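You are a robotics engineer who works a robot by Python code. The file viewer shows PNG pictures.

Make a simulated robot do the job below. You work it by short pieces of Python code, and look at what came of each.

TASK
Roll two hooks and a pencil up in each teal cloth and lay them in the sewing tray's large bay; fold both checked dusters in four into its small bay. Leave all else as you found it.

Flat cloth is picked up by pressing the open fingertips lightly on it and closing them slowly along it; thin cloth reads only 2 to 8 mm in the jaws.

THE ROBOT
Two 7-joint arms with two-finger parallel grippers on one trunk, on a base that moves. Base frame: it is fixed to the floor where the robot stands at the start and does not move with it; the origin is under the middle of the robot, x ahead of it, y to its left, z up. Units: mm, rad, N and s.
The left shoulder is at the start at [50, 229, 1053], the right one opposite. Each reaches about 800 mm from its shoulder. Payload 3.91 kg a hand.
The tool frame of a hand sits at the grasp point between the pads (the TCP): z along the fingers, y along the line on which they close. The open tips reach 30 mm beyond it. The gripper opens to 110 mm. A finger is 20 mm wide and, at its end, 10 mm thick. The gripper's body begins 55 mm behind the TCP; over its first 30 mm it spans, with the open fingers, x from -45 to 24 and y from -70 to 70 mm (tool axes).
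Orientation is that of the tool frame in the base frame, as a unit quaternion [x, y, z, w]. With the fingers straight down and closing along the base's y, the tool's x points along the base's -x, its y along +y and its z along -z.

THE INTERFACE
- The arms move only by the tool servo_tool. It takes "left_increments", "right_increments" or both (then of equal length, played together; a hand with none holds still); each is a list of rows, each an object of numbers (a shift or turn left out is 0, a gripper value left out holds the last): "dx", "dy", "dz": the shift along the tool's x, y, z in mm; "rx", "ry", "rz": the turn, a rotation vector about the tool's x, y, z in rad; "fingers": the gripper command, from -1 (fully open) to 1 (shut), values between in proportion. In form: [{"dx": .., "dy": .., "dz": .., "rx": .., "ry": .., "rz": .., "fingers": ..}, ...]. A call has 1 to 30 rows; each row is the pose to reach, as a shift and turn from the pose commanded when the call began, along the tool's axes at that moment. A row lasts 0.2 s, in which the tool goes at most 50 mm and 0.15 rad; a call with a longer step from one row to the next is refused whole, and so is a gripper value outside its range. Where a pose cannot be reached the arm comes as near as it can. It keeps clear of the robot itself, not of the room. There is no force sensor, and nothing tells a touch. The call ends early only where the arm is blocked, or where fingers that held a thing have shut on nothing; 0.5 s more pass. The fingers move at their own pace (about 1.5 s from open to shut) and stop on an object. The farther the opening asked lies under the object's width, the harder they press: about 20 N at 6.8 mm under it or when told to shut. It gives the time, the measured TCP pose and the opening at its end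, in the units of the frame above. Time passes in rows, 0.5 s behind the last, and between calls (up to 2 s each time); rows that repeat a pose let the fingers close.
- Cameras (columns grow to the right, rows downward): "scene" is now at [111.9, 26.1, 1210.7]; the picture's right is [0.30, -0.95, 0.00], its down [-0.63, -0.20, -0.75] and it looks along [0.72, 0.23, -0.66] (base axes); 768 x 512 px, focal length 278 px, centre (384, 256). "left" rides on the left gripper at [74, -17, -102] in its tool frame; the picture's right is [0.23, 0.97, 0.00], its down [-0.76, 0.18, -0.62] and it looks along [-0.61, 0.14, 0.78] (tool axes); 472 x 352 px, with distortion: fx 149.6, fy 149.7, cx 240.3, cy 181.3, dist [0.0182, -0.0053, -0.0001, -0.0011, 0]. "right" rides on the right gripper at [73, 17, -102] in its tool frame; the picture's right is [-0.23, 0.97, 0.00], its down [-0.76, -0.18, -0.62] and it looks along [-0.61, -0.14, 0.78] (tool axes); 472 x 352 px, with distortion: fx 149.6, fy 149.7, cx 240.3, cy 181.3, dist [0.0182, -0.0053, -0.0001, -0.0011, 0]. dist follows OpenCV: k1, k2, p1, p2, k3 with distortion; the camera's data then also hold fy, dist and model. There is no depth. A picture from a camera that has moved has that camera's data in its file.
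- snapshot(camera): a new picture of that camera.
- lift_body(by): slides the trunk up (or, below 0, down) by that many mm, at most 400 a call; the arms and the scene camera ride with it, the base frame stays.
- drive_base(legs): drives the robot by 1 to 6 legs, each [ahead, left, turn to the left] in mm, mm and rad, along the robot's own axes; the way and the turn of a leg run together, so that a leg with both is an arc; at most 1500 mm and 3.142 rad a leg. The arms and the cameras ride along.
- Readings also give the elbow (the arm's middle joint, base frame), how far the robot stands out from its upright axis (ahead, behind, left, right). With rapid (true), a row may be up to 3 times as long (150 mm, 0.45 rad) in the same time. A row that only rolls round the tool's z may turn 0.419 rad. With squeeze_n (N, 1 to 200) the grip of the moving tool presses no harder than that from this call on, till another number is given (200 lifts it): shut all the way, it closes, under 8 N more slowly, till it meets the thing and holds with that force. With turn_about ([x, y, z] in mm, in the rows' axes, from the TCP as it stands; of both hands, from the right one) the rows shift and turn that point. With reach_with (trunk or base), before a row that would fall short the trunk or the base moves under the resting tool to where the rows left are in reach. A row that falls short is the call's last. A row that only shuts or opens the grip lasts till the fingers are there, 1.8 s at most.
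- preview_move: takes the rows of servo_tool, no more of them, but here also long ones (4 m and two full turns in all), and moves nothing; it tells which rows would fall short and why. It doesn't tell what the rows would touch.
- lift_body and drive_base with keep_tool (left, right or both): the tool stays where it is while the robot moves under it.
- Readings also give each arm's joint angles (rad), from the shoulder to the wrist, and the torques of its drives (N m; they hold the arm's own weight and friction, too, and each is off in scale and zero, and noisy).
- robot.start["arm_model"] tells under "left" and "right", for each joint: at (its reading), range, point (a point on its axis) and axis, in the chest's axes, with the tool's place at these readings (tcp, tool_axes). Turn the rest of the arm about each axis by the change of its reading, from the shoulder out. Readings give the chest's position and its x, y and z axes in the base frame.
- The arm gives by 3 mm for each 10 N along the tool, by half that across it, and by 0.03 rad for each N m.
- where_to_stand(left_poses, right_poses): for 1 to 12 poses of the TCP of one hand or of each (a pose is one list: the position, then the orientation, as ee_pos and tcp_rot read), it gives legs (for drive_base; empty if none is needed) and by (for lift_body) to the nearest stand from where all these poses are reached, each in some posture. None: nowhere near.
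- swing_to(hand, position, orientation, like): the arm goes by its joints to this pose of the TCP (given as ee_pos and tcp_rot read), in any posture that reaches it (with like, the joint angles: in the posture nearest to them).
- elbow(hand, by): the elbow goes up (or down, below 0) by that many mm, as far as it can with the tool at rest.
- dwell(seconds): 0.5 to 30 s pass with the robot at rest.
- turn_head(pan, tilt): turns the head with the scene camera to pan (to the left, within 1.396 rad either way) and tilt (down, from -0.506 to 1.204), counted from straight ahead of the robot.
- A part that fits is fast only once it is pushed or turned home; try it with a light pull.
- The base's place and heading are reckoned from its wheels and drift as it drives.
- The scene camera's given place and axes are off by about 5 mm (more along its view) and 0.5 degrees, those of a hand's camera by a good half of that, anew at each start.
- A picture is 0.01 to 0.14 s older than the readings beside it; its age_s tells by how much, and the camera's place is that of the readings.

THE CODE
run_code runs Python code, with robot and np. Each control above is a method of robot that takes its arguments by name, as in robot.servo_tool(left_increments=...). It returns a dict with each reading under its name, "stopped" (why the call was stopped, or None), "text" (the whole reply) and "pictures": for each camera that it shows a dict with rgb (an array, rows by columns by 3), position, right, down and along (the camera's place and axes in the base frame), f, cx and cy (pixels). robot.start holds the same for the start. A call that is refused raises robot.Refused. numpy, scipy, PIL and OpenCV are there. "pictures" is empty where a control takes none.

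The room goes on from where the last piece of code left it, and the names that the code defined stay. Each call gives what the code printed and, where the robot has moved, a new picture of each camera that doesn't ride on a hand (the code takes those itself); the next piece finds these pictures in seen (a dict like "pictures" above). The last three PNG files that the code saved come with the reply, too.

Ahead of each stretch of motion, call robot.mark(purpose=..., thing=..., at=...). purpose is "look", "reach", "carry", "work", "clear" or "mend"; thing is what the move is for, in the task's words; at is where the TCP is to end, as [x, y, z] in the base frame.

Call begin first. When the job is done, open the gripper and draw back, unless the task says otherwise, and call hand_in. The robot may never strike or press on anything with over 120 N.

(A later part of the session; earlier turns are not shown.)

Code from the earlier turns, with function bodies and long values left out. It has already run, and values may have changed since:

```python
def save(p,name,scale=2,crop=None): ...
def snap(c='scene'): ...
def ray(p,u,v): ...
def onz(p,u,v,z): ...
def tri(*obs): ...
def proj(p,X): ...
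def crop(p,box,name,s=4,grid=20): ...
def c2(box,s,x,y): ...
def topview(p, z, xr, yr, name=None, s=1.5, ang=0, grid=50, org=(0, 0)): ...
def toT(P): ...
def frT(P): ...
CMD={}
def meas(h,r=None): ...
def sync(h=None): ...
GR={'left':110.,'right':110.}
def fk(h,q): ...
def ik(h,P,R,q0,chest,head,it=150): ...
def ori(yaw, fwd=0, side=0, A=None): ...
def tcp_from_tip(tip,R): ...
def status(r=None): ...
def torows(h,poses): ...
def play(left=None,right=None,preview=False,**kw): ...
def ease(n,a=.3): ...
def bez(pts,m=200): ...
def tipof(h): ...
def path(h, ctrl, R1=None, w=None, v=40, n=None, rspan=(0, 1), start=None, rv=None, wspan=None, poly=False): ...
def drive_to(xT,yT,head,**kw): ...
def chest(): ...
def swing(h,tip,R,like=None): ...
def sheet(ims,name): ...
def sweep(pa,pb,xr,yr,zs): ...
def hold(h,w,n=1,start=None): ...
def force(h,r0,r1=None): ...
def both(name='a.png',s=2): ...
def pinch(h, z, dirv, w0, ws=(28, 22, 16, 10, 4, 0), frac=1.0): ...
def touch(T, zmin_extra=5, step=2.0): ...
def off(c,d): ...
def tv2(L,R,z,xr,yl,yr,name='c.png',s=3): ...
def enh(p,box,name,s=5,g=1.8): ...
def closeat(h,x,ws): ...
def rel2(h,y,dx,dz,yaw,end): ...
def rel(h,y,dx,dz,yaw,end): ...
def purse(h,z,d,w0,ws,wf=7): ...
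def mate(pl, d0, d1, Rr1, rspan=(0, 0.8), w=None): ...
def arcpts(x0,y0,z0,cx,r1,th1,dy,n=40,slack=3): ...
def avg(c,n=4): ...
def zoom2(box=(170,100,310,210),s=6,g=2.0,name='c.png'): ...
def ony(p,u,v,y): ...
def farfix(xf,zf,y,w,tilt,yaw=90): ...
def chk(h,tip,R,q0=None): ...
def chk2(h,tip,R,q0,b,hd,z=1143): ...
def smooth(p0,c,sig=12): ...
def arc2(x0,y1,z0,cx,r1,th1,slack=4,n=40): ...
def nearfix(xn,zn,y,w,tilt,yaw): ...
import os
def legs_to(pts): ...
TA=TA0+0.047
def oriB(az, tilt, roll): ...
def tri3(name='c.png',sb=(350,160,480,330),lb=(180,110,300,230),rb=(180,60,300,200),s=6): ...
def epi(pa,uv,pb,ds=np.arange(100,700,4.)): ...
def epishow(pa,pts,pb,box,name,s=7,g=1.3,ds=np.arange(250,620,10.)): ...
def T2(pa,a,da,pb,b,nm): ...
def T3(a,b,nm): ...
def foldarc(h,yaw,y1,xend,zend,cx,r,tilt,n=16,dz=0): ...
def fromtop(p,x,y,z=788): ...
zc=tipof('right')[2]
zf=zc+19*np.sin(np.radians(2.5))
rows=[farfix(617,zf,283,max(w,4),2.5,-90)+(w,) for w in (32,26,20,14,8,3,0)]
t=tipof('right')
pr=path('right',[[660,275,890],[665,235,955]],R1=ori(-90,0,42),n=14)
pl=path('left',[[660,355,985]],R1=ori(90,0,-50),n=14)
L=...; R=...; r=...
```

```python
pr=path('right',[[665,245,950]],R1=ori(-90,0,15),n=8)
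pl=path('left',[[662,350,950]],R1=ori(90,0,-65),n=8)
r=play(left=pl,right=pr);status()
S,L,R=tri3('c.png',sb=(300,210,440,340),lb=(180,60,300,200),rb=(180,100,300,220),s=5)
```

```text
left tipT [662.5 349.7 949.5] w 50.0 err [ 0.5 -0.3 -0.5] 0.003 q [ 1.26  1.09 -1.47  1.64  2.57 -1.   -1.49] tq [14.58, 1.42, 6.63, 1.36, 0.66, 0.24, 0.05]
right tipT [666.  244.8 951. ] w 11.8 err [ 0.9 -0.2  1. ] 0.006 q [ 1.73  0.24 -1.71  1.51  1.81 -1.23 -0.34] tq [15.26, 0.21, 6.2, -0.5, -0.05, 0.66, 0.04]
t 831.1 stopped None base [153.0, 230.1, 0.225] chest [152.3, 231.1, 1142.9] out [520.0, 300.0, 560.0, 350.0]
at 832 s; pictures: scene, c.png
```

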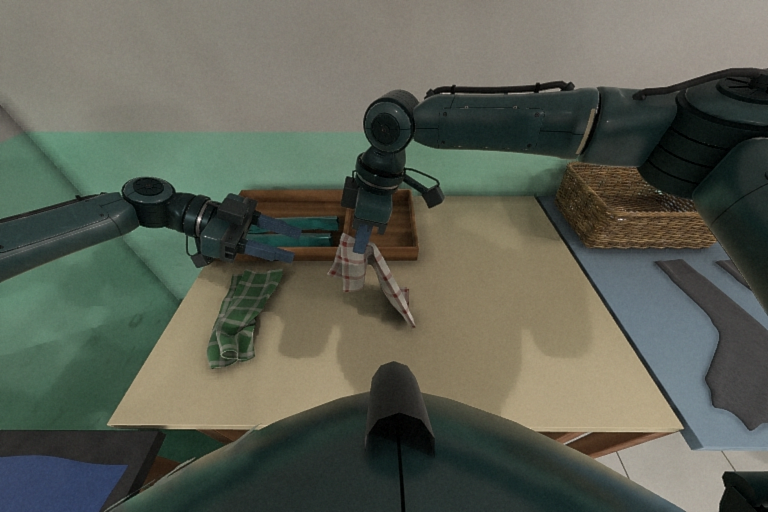

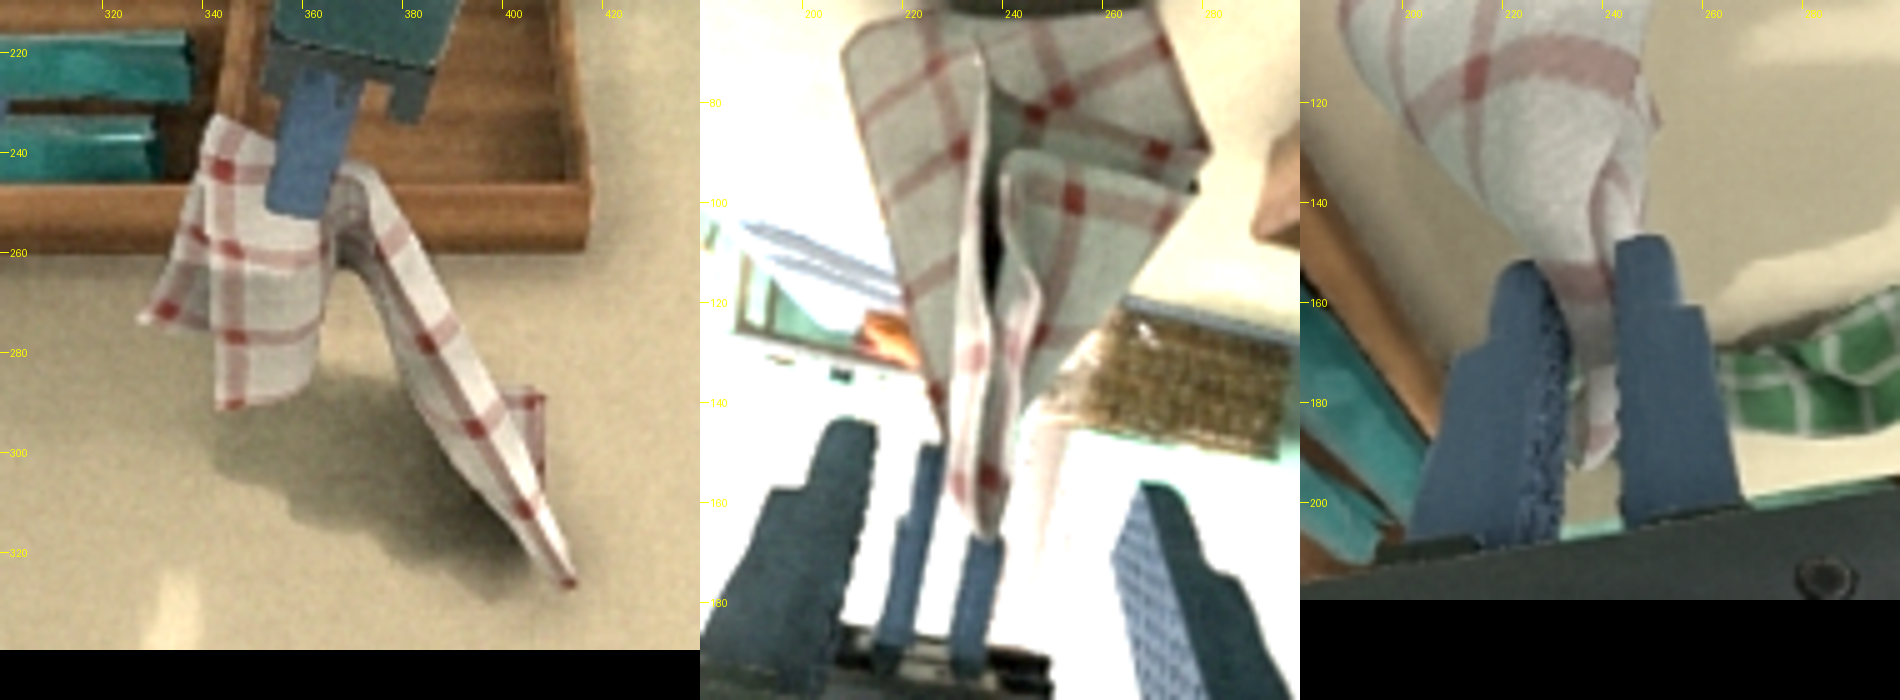

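```python
import inspect
print(status() if callable(status) else '')
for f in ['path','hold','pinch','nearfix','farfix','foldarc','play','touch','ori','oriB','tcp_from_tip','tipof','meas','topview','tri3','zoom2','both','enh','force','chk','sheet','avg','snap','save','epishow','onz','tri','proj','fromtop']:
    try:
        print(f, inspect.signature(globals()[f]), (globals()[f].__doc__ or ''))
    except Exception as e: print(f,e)
S=avg('scene',3); save(S['rgb'],'s.png') if False else None
```

```text
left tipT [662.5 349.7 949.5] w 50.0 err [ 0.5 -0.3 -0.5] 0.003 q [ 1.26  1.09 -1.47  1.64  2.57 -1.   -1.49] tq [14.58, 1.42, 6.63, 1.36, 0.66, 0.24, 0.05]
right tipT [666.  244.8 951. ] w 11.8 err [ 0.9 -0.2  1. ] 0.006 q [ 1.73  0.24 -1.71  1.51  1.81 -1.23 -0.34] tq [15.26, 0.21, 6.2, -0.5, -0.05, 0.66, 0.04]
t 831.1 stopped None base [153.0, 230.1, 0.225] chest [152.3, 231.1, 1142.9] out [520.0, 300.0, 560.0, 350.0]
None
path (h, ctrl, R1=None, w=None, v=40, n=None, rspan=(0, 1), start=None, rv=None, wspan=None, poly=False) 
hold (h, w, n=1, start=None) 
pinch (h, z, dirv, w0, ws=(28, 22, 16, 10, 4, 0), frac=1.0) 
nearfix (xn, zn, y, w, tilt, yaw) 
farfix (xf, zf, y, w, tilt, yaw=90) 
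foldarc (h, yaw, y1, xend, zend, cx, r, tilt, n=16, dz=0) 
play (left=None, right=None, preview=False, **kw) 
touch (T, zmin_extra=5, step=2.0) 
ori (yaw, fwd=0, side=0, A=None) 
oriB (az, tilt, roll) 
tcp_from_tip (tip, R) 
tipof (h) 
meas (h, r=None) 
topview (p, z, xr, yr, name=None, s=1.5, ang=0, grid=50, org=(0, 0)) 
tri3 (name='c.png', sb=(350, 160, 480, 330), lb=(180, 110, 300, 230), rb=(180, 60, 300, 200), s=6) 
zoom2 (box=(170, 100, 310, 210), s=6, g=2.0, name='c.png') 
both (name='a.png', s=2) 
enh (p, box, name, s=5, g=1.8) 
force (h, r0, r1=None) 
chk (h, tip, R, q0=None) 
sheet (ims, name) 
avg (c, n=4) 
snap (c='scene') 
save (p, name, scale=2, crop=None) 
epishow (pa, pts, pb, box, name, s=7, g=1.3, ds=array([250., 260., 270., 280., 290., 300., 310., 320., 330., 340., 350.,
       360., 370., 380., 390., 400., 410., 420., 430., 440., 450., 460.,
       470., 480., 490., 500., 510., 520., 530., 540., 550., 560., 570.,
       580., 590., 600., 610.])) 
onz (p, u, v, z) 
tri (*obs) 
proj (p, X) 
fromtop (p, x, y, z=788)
at 832 s; pictures: none, as the robot has not moved
```

```python
S=avg('scene',4)
save(S,'s.png',2)
L,Rr=both('a.png',2)
enh(S,(330,130,520,330),'e.png',5,1.3)
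```

```text
at 832 s; pictures: s.png, a.png, e.png
```

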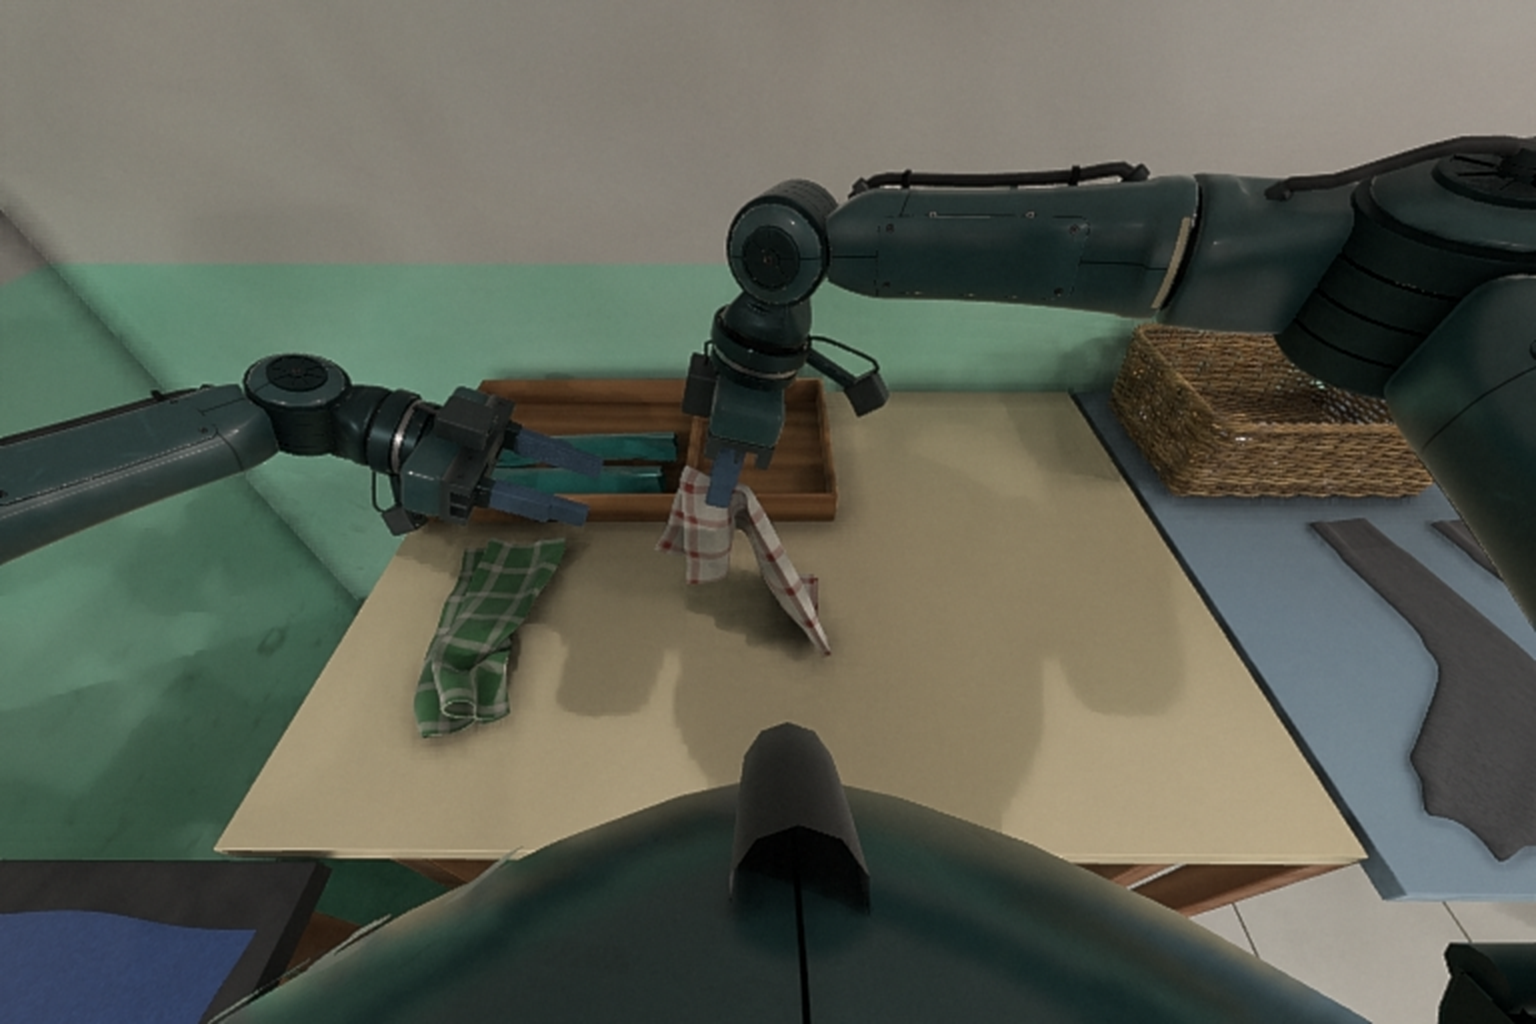

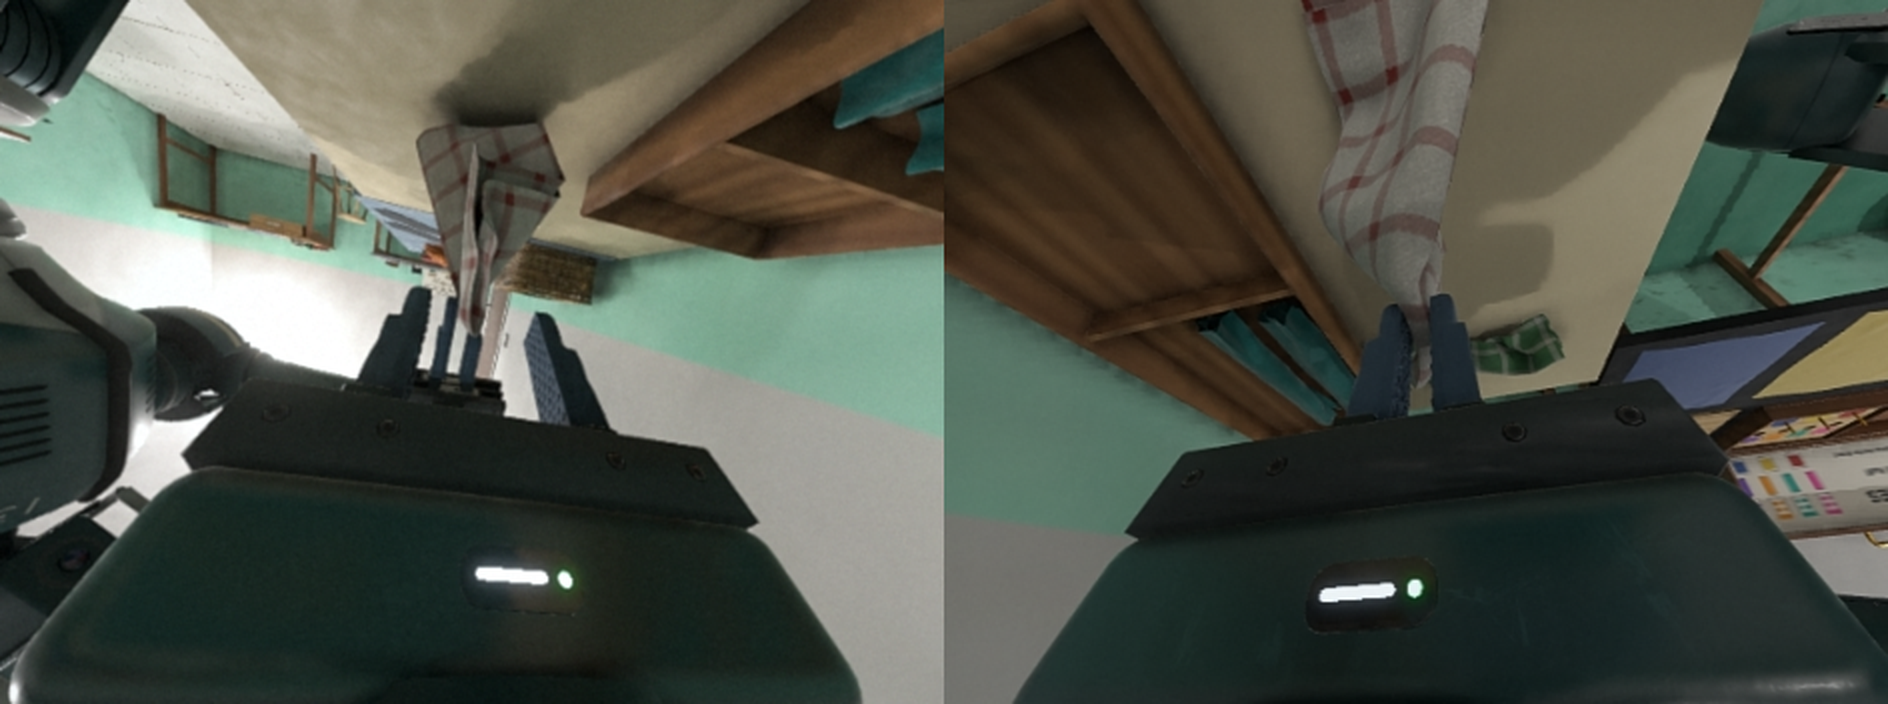

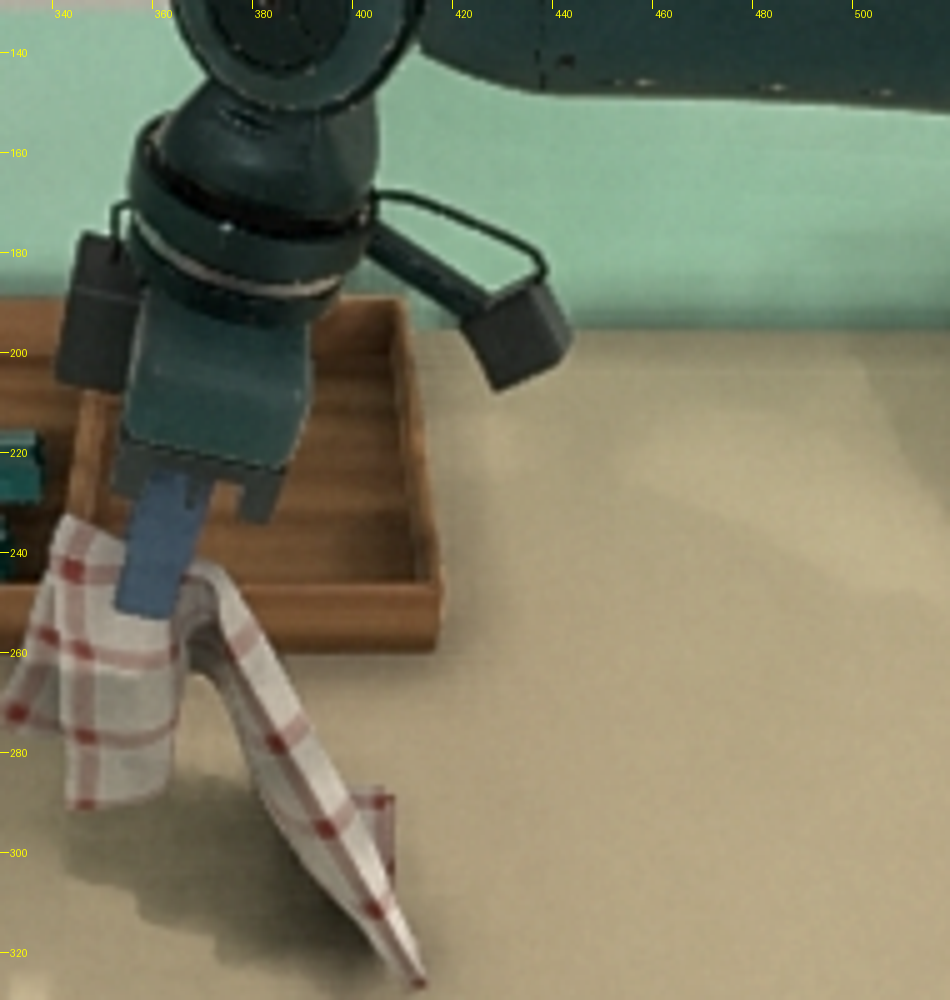

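```python
for px in [(413,325),(407,289)]:
    print(toT(onz(S,px[0],px[1],786)).round())
robot.mark(purpose='work',thing='red checked duster',at=frT([655,300,915]).round().tolist())
pr=path('right',[(655,296,892)],ori(-90,0,14),None,v=18,n=6)
pl=path('left',[(660,385,925),(658,402,880)],ori(90,0,-62),50,n=6)
r=play(left=pl,right=pr); status()
S,L,Rr=tri3('c.png',sb=(300,200,430,340),lb=(180,60,300,200),rb=(180,0,300,200),s=5)
```

```text
[609. 135. 786.]
[701. 142. 786.]
left tipT [658.7 402.  880.4] w 50.0 err [0.7 0.  0.4] 0.005 q [ 1.16  1.11 -1.51  1.5   2.58 -1.07 -1.69] tq [15.14, 2.92, 5.73, 1.75, 0.53, -0.03, 0.19]
right tipT [655.3 296.1 892. ] w 11.8 err [ 0.2  0.  -0. ] 0.004 q [ 1.63  0.07 -1.77  1.4   1.73 -1.15 -0.28] tq [15.21, -0.8, 6.66, -0.92, 0.1, 0.43, 0.0]
t 833.3 stopped None base [153.0, 230.1, 0.225] chest [152.3, 231.0, 1142.9] out [520.0, 300.0, 560.0, 300.0]
at 833 s; pictures: scene, c.png
```

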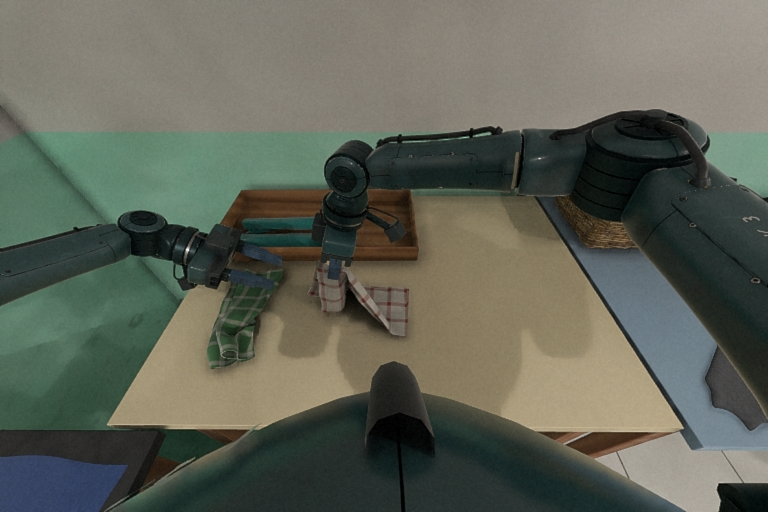

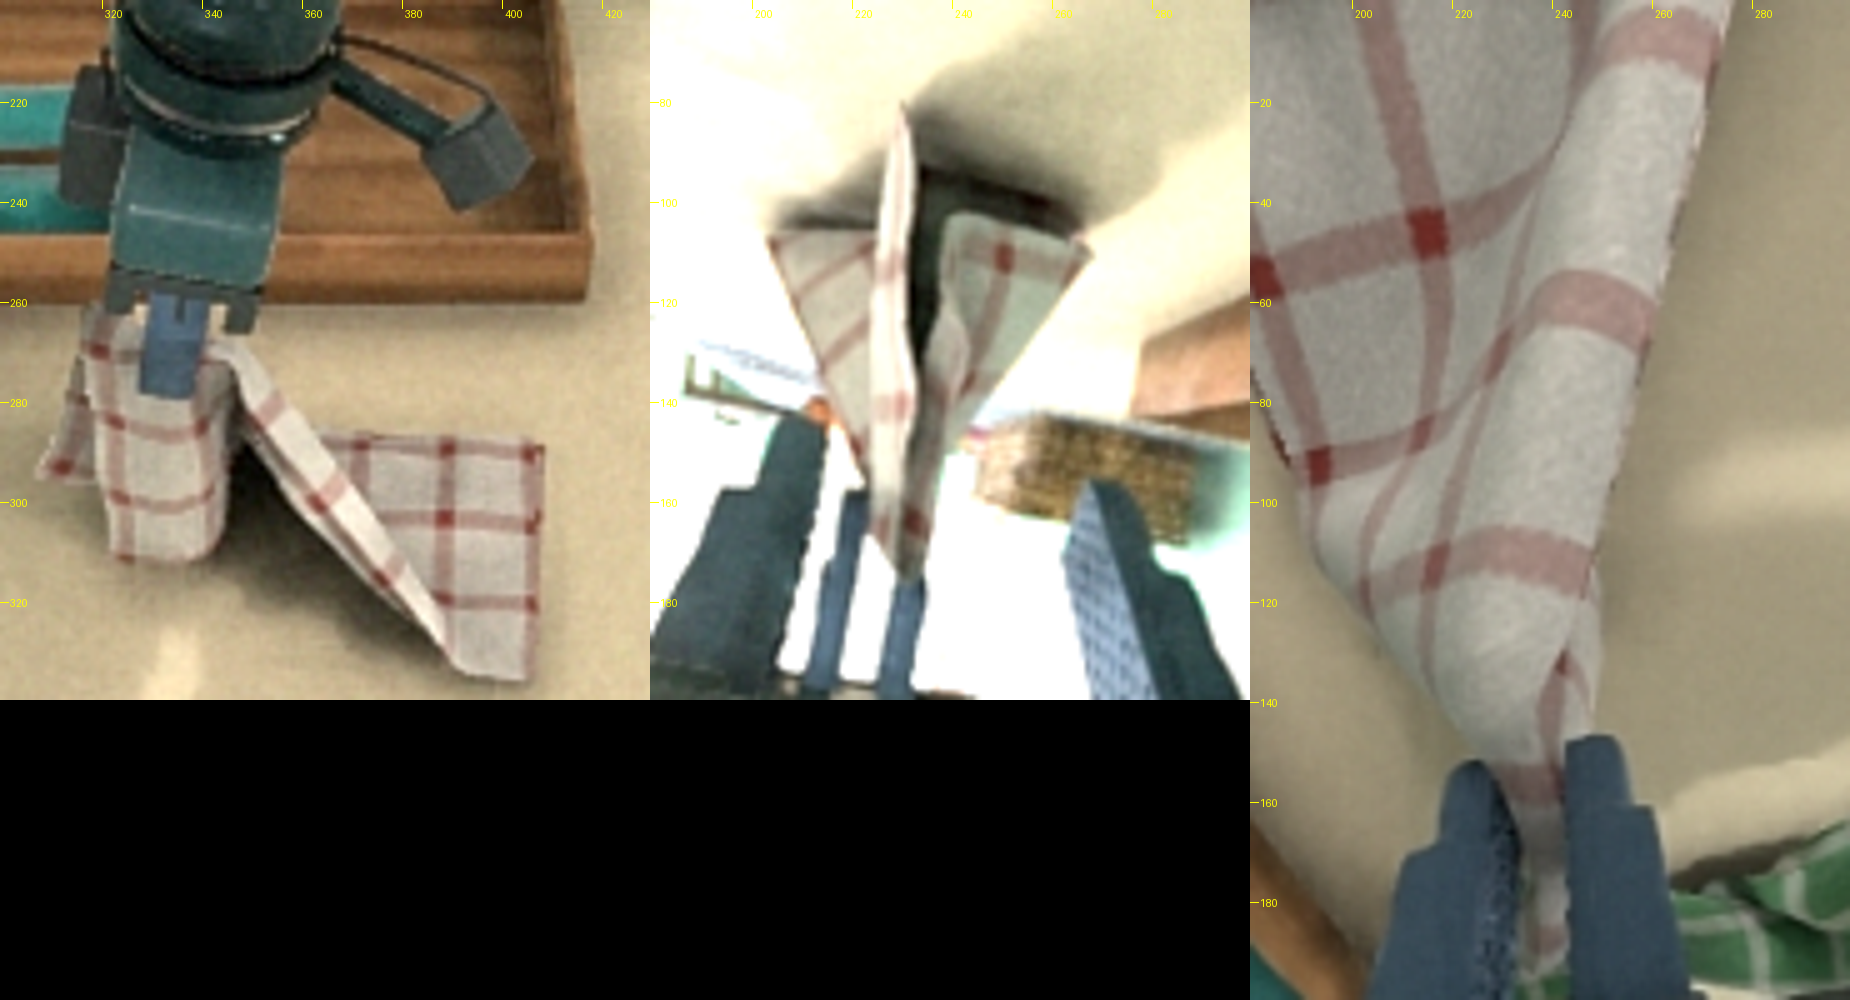

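```python
S=avg('scene',6); L=avg('left',6)
a=enh(S,(300,250,360,320),'a.png',12,1.3); b=enh(L,(205,70,275,180),'b.png',9,0.9)
for nm,sp,lp in [('nearhem',(322,311),(230,80)),('farhem',(307,294),(241,122)),('foldcorner',(318,260),(231,176))]:
    X,e=tri((S,sp[0]-1.8,sp[1]+3.5),(L,lp[0],lp[1])); print(nm,toT(X).round(),round(e,1))
```

```text
Traceback (most recent call last):
  File "code314", line 4, in <module>
    X,e=tri((S,sp[0]-1.8,sp[1]+3.5),(L,lp[0],lp[1])); print(nm,toT(X).round(),round(e,1))
                                                                              ~~~~~^^^^^
TypeError: type list doesn't define __round__ method
at 833 s; pictures: a.png, b.png
```

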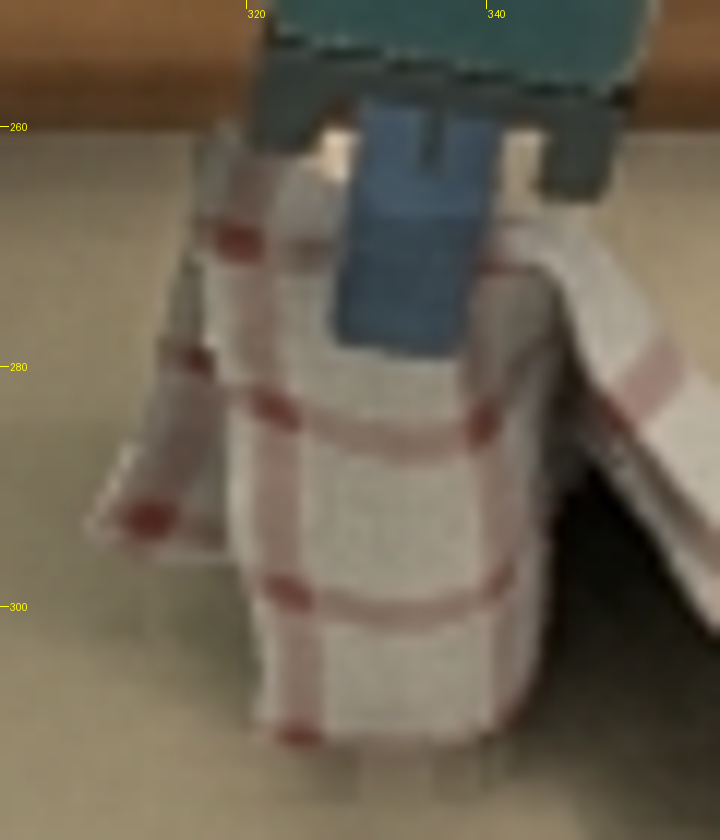

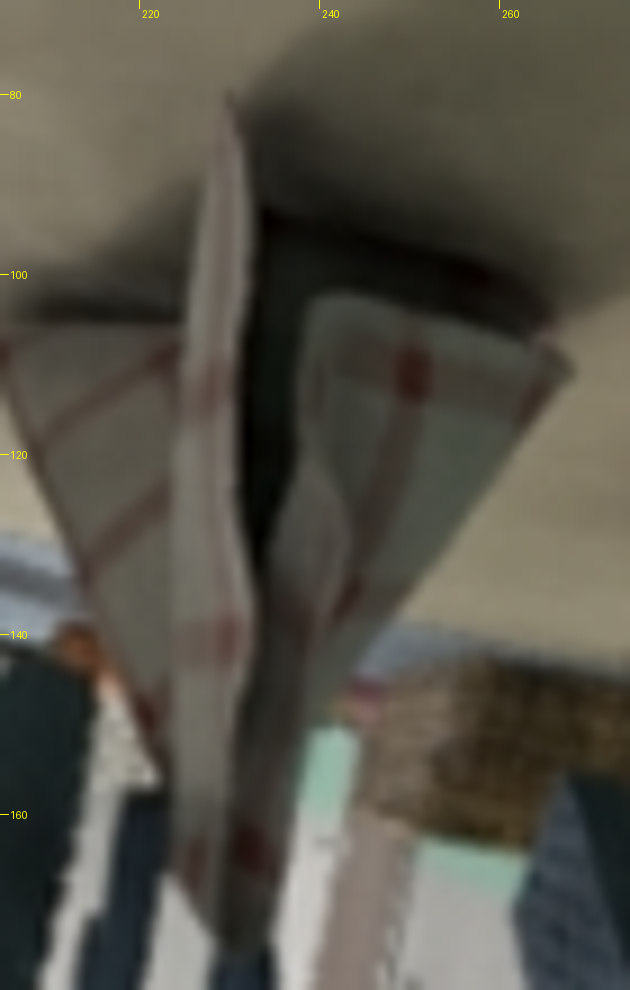

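```python
for nm,sp,lp in [('nearhem',(320.5,311),(230,79)),('nearmark3',(323.3,299),(228,112)),('nearmark2',(322,283.7),(229,141)),('nearmark1',(319,269.6),(226,166)),('farhem',(307,294),(241,122)),('farhem2',(307,294),(239,103)),('farmark',(311.7,292.7),(250,111)),('farmark2',(316,279.5),(242,137)),('foldcorner',(317,260),(231,176))]:
    X,e=tri((S,sp[0]-1.8,sp[1]+3.5),(L,lp[0],lp[1])); print(nm,toT(X).round(),np.round(e,1))
print(toT(L['position']).round(), toT(S['position']).round())
```

```text
nearhem [633. 333. 784.] [0.6 0.6]
nearmark3 [637. 322. 822.] [0.7 0.7]
nearmark2 [646. 319. 861.] [0.7 0.7]
nearmark1 [649. 319. 900.] [1.2 1.2]
farhem [650. 354. 834.] [6.6 6.6]
farhem2 [650. 358. 819.] [2. 2.]
farmark [661. 350. 819.] [4.1 4.1]
farmark2 [663. 335. 853.] [0.7 0.7]
foldcorner [660. 322. 914.] [1.7 1.7]
[642. 554. 878.] [ 312.  193. 1295.]
at 833 s; pictures: none, as the robot has not moved
```

```python
robot.mark(purpose='reach',thing='red checked duster',at=frT([650,338,860]).round().tolist())
pl=path('left',[(652,355,864),(650,312,845)],ori(90,0,-61),50,n=6)
r=play(left=pl); status()
S,L,Rr=tri3('c.png',sb=(290,220,420,340),lb=(170,60,310,220),rb=(180,0,300,200),s=5)
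```

```text
left tipT [650.5 312.1 844.7] w 50.0 err [ 0.6  0.1 -0.2] 0.004 q [ 1.13  0.97 -1.57  1.6   2.49 -0.82 -1.59] tq [15.95, 2.9, 6.11, 2.43, 0.55, -0.05, 0.09]
right tipT [655.4 296.  892.4] w 11.8 err [ 0.4 -0.1  0.4] 0.005 q [ 1.63  0.07 -1.77  1.4   1.73 -1.16 -0.28] tq [14.92, -0.49, 6.29, -0.92, 0.05, 0.54, 0.09]
t 835.1 stopped None base [153.0, 230.2, 0.225] chest [152.3, 231.1, 1143.0] out [510.0, 300.0, 540.0, 300.0]
at 835 s; pictures: scene, c.png
```

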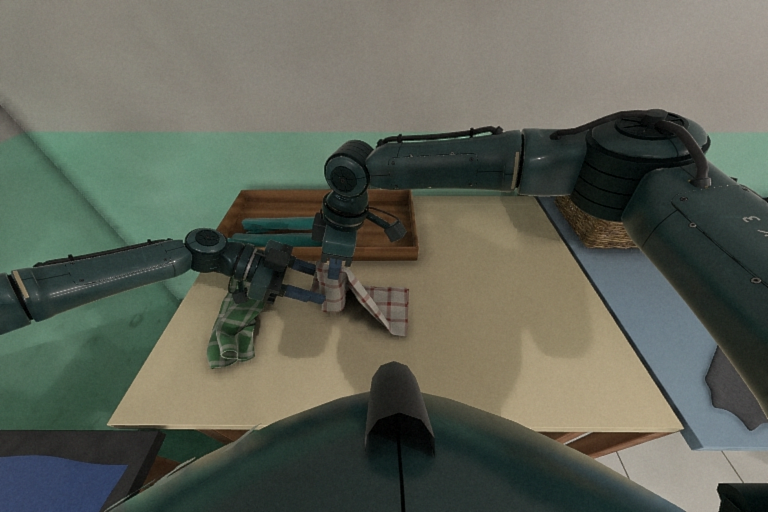

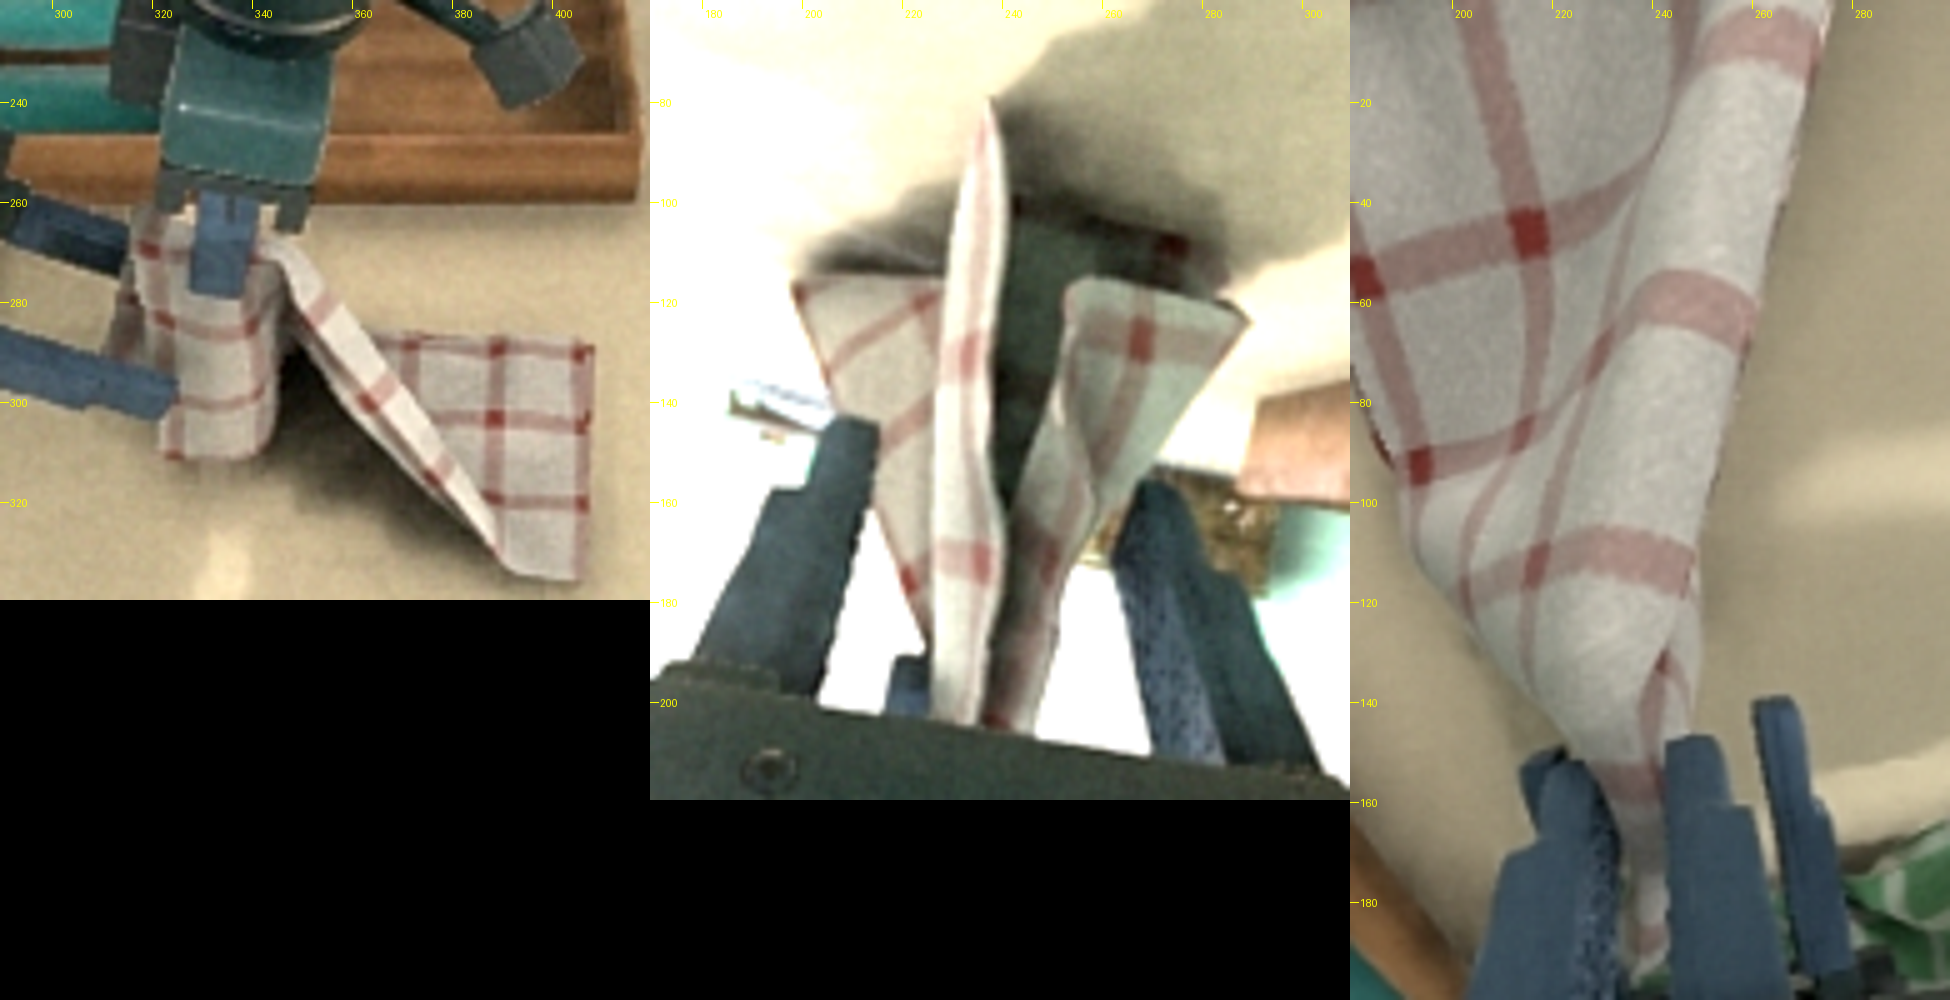

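```python
from scipy.spatial.transform import Rotation as Rot
def RT(zd,yd):
    z=np.array(zd,float); z/=np.linalg.norm(z); y=np.array(yd,float); y-=z*(y@z); y/=np.linalg.norm(y); x=np.cross(y,z)
    return Rot.from_rotvec([0,0,TA]).as_matrix()@np.stack([x,y,z],1)
print(type(ori(90,0,-61)))
M=ori(90,0,-61); M=M.as_matrix() if hasattr(M,'as_matrix') else M
print(np.round(Rot.from_rotvec([0,0,-TA]).as_matrix()@M,2))
pl=path('left',[(650,308,843)],None,50,n=1)
print(pl[0], CMD['left'], GR)
```

```text
<class 'scipy.spatial.transform._rotation.Rotation'>
[[-0.    1.    0.  ]
 [ 0.48  0.   -0.87]
 [-0.87 -0.   -0.48]]
(array([560.73678575, 468.81733432, 857.54428861]), Rotation.from_matrix(array([[-1.06462091e-01,  9.75590972e-01,  1.92062696e-01],
                            [ 4.72975888e-01,  2.19595665e-01, -8.53271090e-01],
                            [-8.74619707e-01, -1.11022302e-16, -4.84809620e-01]])), 50) (array([559.85840309, 472.71969821, 859.54428861]), Rotation.from_matrix(array([[-1.06462091e-01,  9.75590972e-01,  1.92062696e-01],
                            [ 4.72975888e-01,  2.19595665e-01, -8.53271090e-01],
                            [-8.74619707e-01, -1.11022302e-16, -4.84809620e-01]]))) {'left': 50, 'right': 0}
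at 835 s; pictures: none, as the robot has not moved
```

```python
def RT(zd,yd):
    z=np.array(zd,float); z/=np.linalg.norm(z); y=np.array(yd,float); y-=z*(y@z); y/=np.linalg.norm(y); x=np.cross(y,z)
    return Rot.from_rotvec([0,0,TA])*Rot.from_matrix(np.stack([x,y,z],1))
def lowest(h,rows):
    s=-17 if h=='left' else 17
    pts=[(x,y,z) for x in(-45,24) for y in(-70,70) for z in(-55,-85)]+[(74+a,s+b,-102+c) for a in(-20,20) for b in(-20,20) for c in(-20,20)]
    out=[]
    for p,R,w in rows:
        P=R.apply(pts)+p; i=P[:,2].argmin(); out.append(toT(P[i]).round().astype(int).tolist())
    return out
robot.mark(purpose='work',thing='red checked duster',at=frT([660,345,850]).round().tolist())
pl=path('left',[(650,308,843)],None,40,n=1); pl+=hold('left',0,1,start=pl[-1][:2])
r=play(left=pl,squeeze_n=200); status()
Rl=RT((0.2,-0.8,-0.57),(0.8,0,0.6))
pl=path('left',[(660,322,838)],Rl,0,n=6)
rel=ori(90,0,-61).inv().apply(frT([655,296,892])-frT([650,308,843]))
rt=toT(Rl.apply(rel)+frT([660,322,838])); print(rt)
pr=path('right',[tuple(rt)],ori(-90,30,10),0,n=6)
print(lowest('left',pl)); print(lowest('right',pr))
```

```text
left tipT [650.2 307.6 843.5] w 2.8 err [ 0.3 -0.4  0.5] 0.005 q [ 1.12  0.96 -1.57  1.6   2.48 -0.81 -1.59] tq [15.79, 3.05, 6.35, 2.48, 0.44, 0.02, 0.01]
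right tipT [655.4 296.  892.4] w 11.8 err [ 0.4 -0.1  0.4] 0.005 q [ 1.63  0.07 -1.77  1.4   1.73 -1.16 -0.28] tq [15.15, -0.27, 6.48, -1.15, -0.01, 0.49, 0.04]
t 836.1 stopped None base [153.0, 230.1, 0.225] chest [152.3, 231.1, 1142.9] out [510.0, 300.0, 530.0, 300.0]
[637.90578799 303.40510382 879.66624091]
[[617, 454, 815], [625, 458, 815], [633, 462, 816], [641, 467, 818], [649, 470, 821], [652, 472, 822]]
[[580, 253, 964], [569, 256, 955], [558, 259, 943], [549, 262, 931], [541, 264, 919], [538, 265, 914]]
at 836 s; pictures: scene
```

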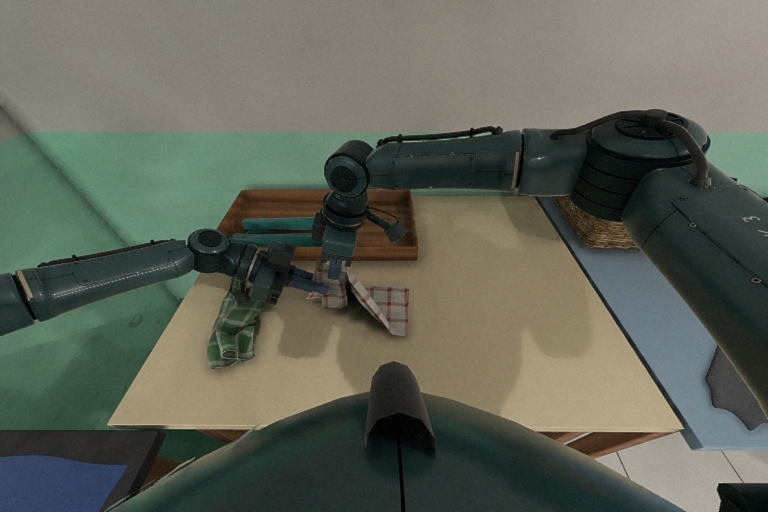

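```python
pr=path('right',[(638,303,879)],ori(-90,30,10),0,n=6)
pr+=hold('right',34,1,start=pr[-1][:2]); pl+=hold('left',0,1,start=pl[-1][:2])
r=play(left=pl,right=pr); status()
robot.mark(purpose='work',thing='red checked duster',at=frT([662,350,845]).round().tolist())
pr=path('right',[(618,292,915),(628,262,935)],ori(-75,10,0),34,n=7)
Rl2=RT((0.22,-0.74,-0.64),(0.1,-0.6,0.78))
pl=hold('left',0,2)+path('left',[(666,334,828)],Rl2,0,n=8)
pr+=hold('right',34,3,start=pr[-1][:2])
print(lowest('left',pl))
r=play(left=pl,right=pr); status()
S,L,Rr=tri3('c.png',sb=(290,240,420,350),lb=(140,40,340,220),rb=(140,0,340,200),s=3)
enh(S,(290,250,420,350),'e.png',8,1.3)
```

```text
left tipT [660.4 321.4 838.1] w 2.8 err [ 0.4 -0.5  0. ] 0.005 q [ 1.12  1.05 -1.58  1.77  2.22 -0.55 -1.88] tq [14.74, 1.94, 6.06, 2.73, 0.33, 0.35, 0.11]
right tipT [638.3 303.5 880.1] w 33.8 err [0.3 0.4 1. ] 0.007 q [ 1.79 -0.04 -2.01  1.77  1.09 -1.08  0.42] tq [12.48, 0.59, 6.16, -1.8, -0.47, 0.25, 0.04]
t 838.3 stopped None base [153.0, 230.2, 0.225] chest [152.3, 231.0, 1143.1] out [510.0, 300.0, 550.0, 300.0]
[[652, 472, 822], [652, 472, 822], [658, 473, 824], [670, 475, 828], [617, 429, 828], [628, 435, 826], [639, 440, 826], [651, 444, 827], [593, 427, 828], [596, 430, 826]]
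Traceback (most recent call last):
  File "code319", line 10, in <module>
    r=play(left=pl,right=pr); status()
  File "code9", line 56, in play
    r=robot.servo_tool(**{h+'_increments':torows(h,v[i:i+30]) for h,v in P.items()},**kw);ST['r']=r
Refused: row 5 steps farther than a row can; nothing moved
at 838 s; pictures: scene
```

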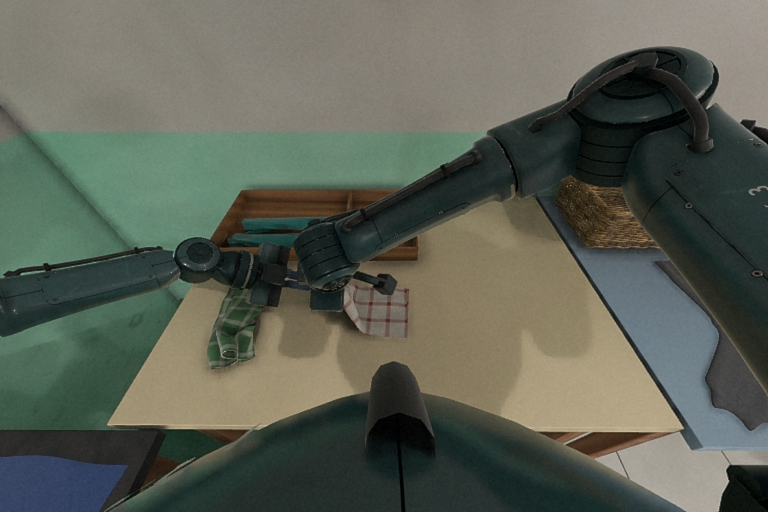

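```python
pr=path('right',[(620,294,912),(630,255,935),(640,232,905)],ori(0,0,10),34,rspan=(0.12,1))
pl=hold('left',0,3)+path('left',[(666,334,828)],Rl2,0,n=12)
n=max(len(pl),len(pr)); print(len(pl),len(pr))
pl+=hold('left',0,n-len(pl),start=pl[-1][:2]) if n>len(pl) else []
pr+=hold('right',34,n-len(pr),start=pr[-1][:2]) if n>len(pr) else []
print(lowest('right',pr))
print(play(left=pl,right=pr,preview=True))
```

```text
15 16
[[537, 264, 915], [535, 263, 918], [533, 261, 922], [536, 249, 930], [542, 233, 940], [550, 218, 949], [560, 204, 957], [572, 191, 965], [585, 178, 971], [541, 205, 976], [552, 188, 978], [564, 173, 979], [576, 162, 979], [585, 155, 978], [591, 150, 977], [595, 148, 977]]
every row is in reach
{'stopped': None, 'text': 'every row is in reach', 'every row is in reach': '', 'pictures': {}}
at 838 s; pictures: scene
```

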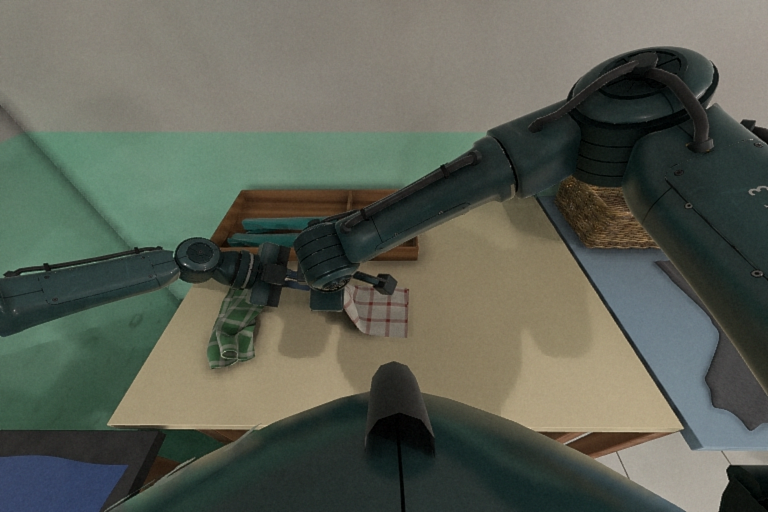

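```python
r=play(left=pl,right=pr); status()
S,L,Rr=tri3('c.png',sb=(290,240,420,350),lb=(140,40,340,220),rb=(140,40,340,220),s=3)
enh(S,(290,250,420,350),'e.png',8,1.3)
```

```text
left tipT [666.5 333.7 828. ] w 2.8 err [ 0.4 -0.4  0.1] 0.004 q [ 1.07  1.05 -1.5   1.78  1.98 -0.59 -2.63] tq [13.91, 3.79, 6.19, 3.06, 0.27, 0.59, 0.12]
right tipT [640.8 232.2 905.3] w 33.8 err [0.7 0.1 0.3] 0.006 q [ 1.78  0.22 -1.89  1.6   1.81 -1.12 -1.83] tq [14.71, 0.64, 6.27, -1.17, -0.15, 0.59, 0.09]
t 841.9 stopped None base [153.0, 230.2, 0.225] chest [152.2, 231.0, 1143.2] out [540.0, 300.0, 550.0, 340.0]
at 842 s; pictures: scene, c.png, e.png
```

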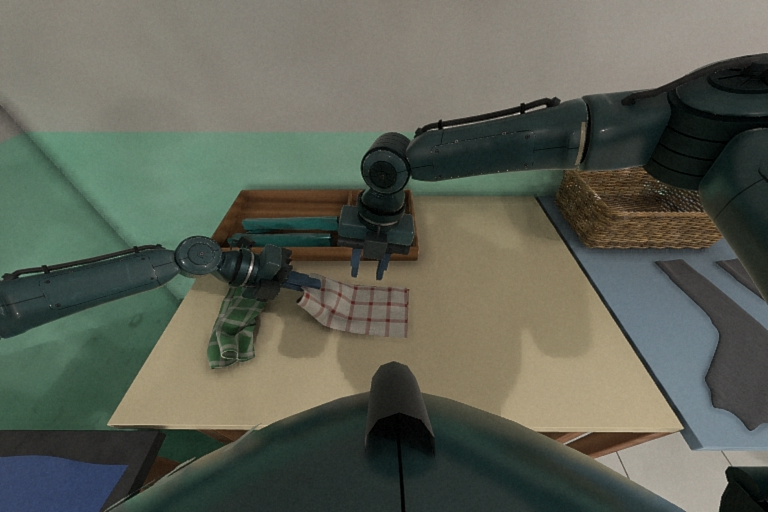

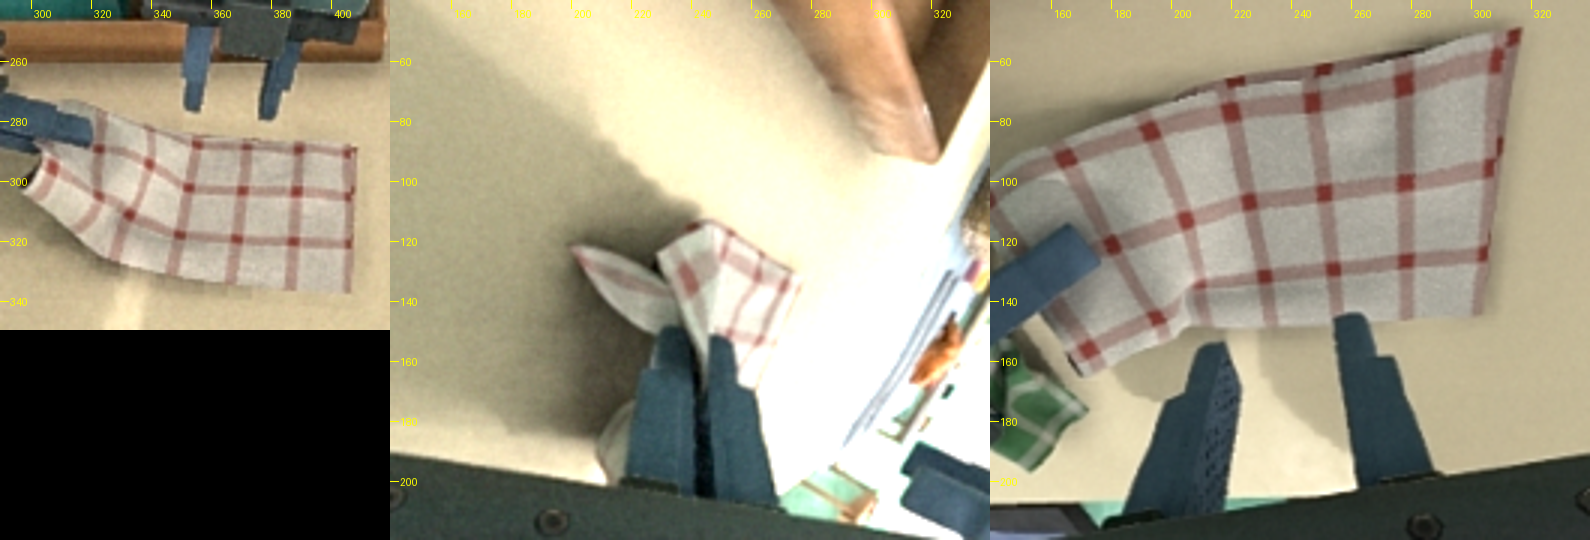

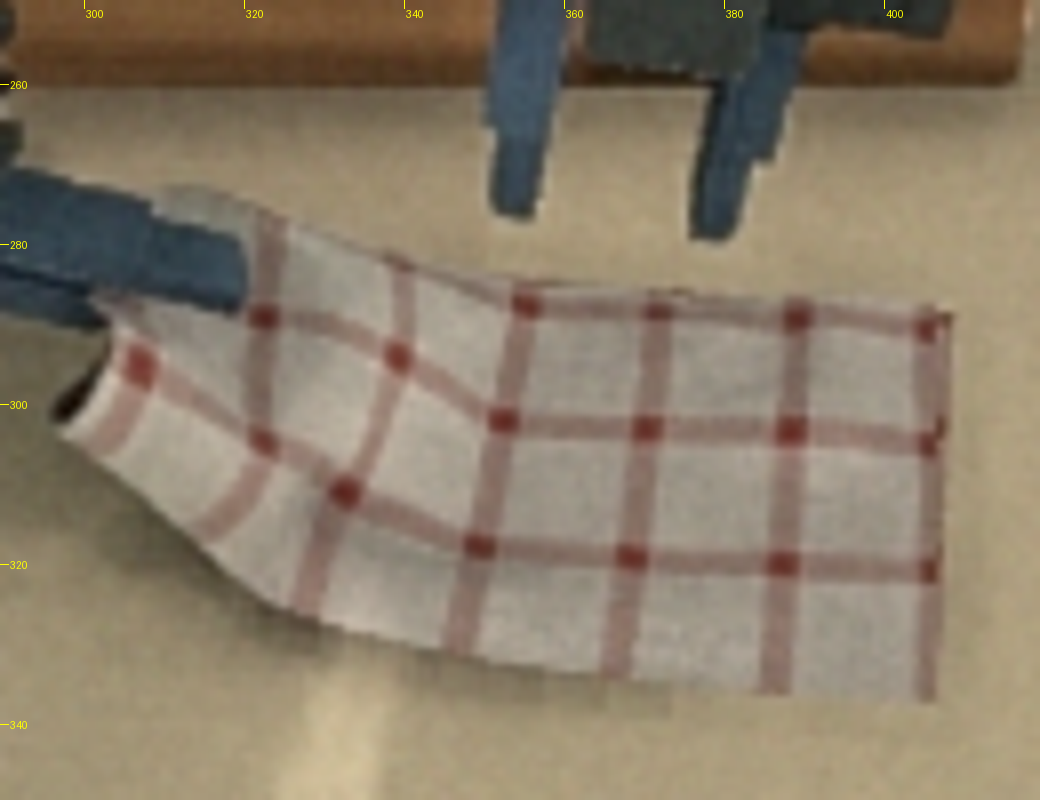

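```python
Rr=avg('right',5); S=avg('scene',5); L=avg('left',5)
a=topview(Rr,790,(560,740),(110,400),'a.png',s=4,ang=TA,grid=20)
b=topview(S,790,(560,740),(110,400),'b.png',s=4,ang=TA,grid=20)
enh(L,(170,90,290,210),'e.png',7,1.2)
```

```text
at 842 s; pictures: a.png, b.png, e.png
```

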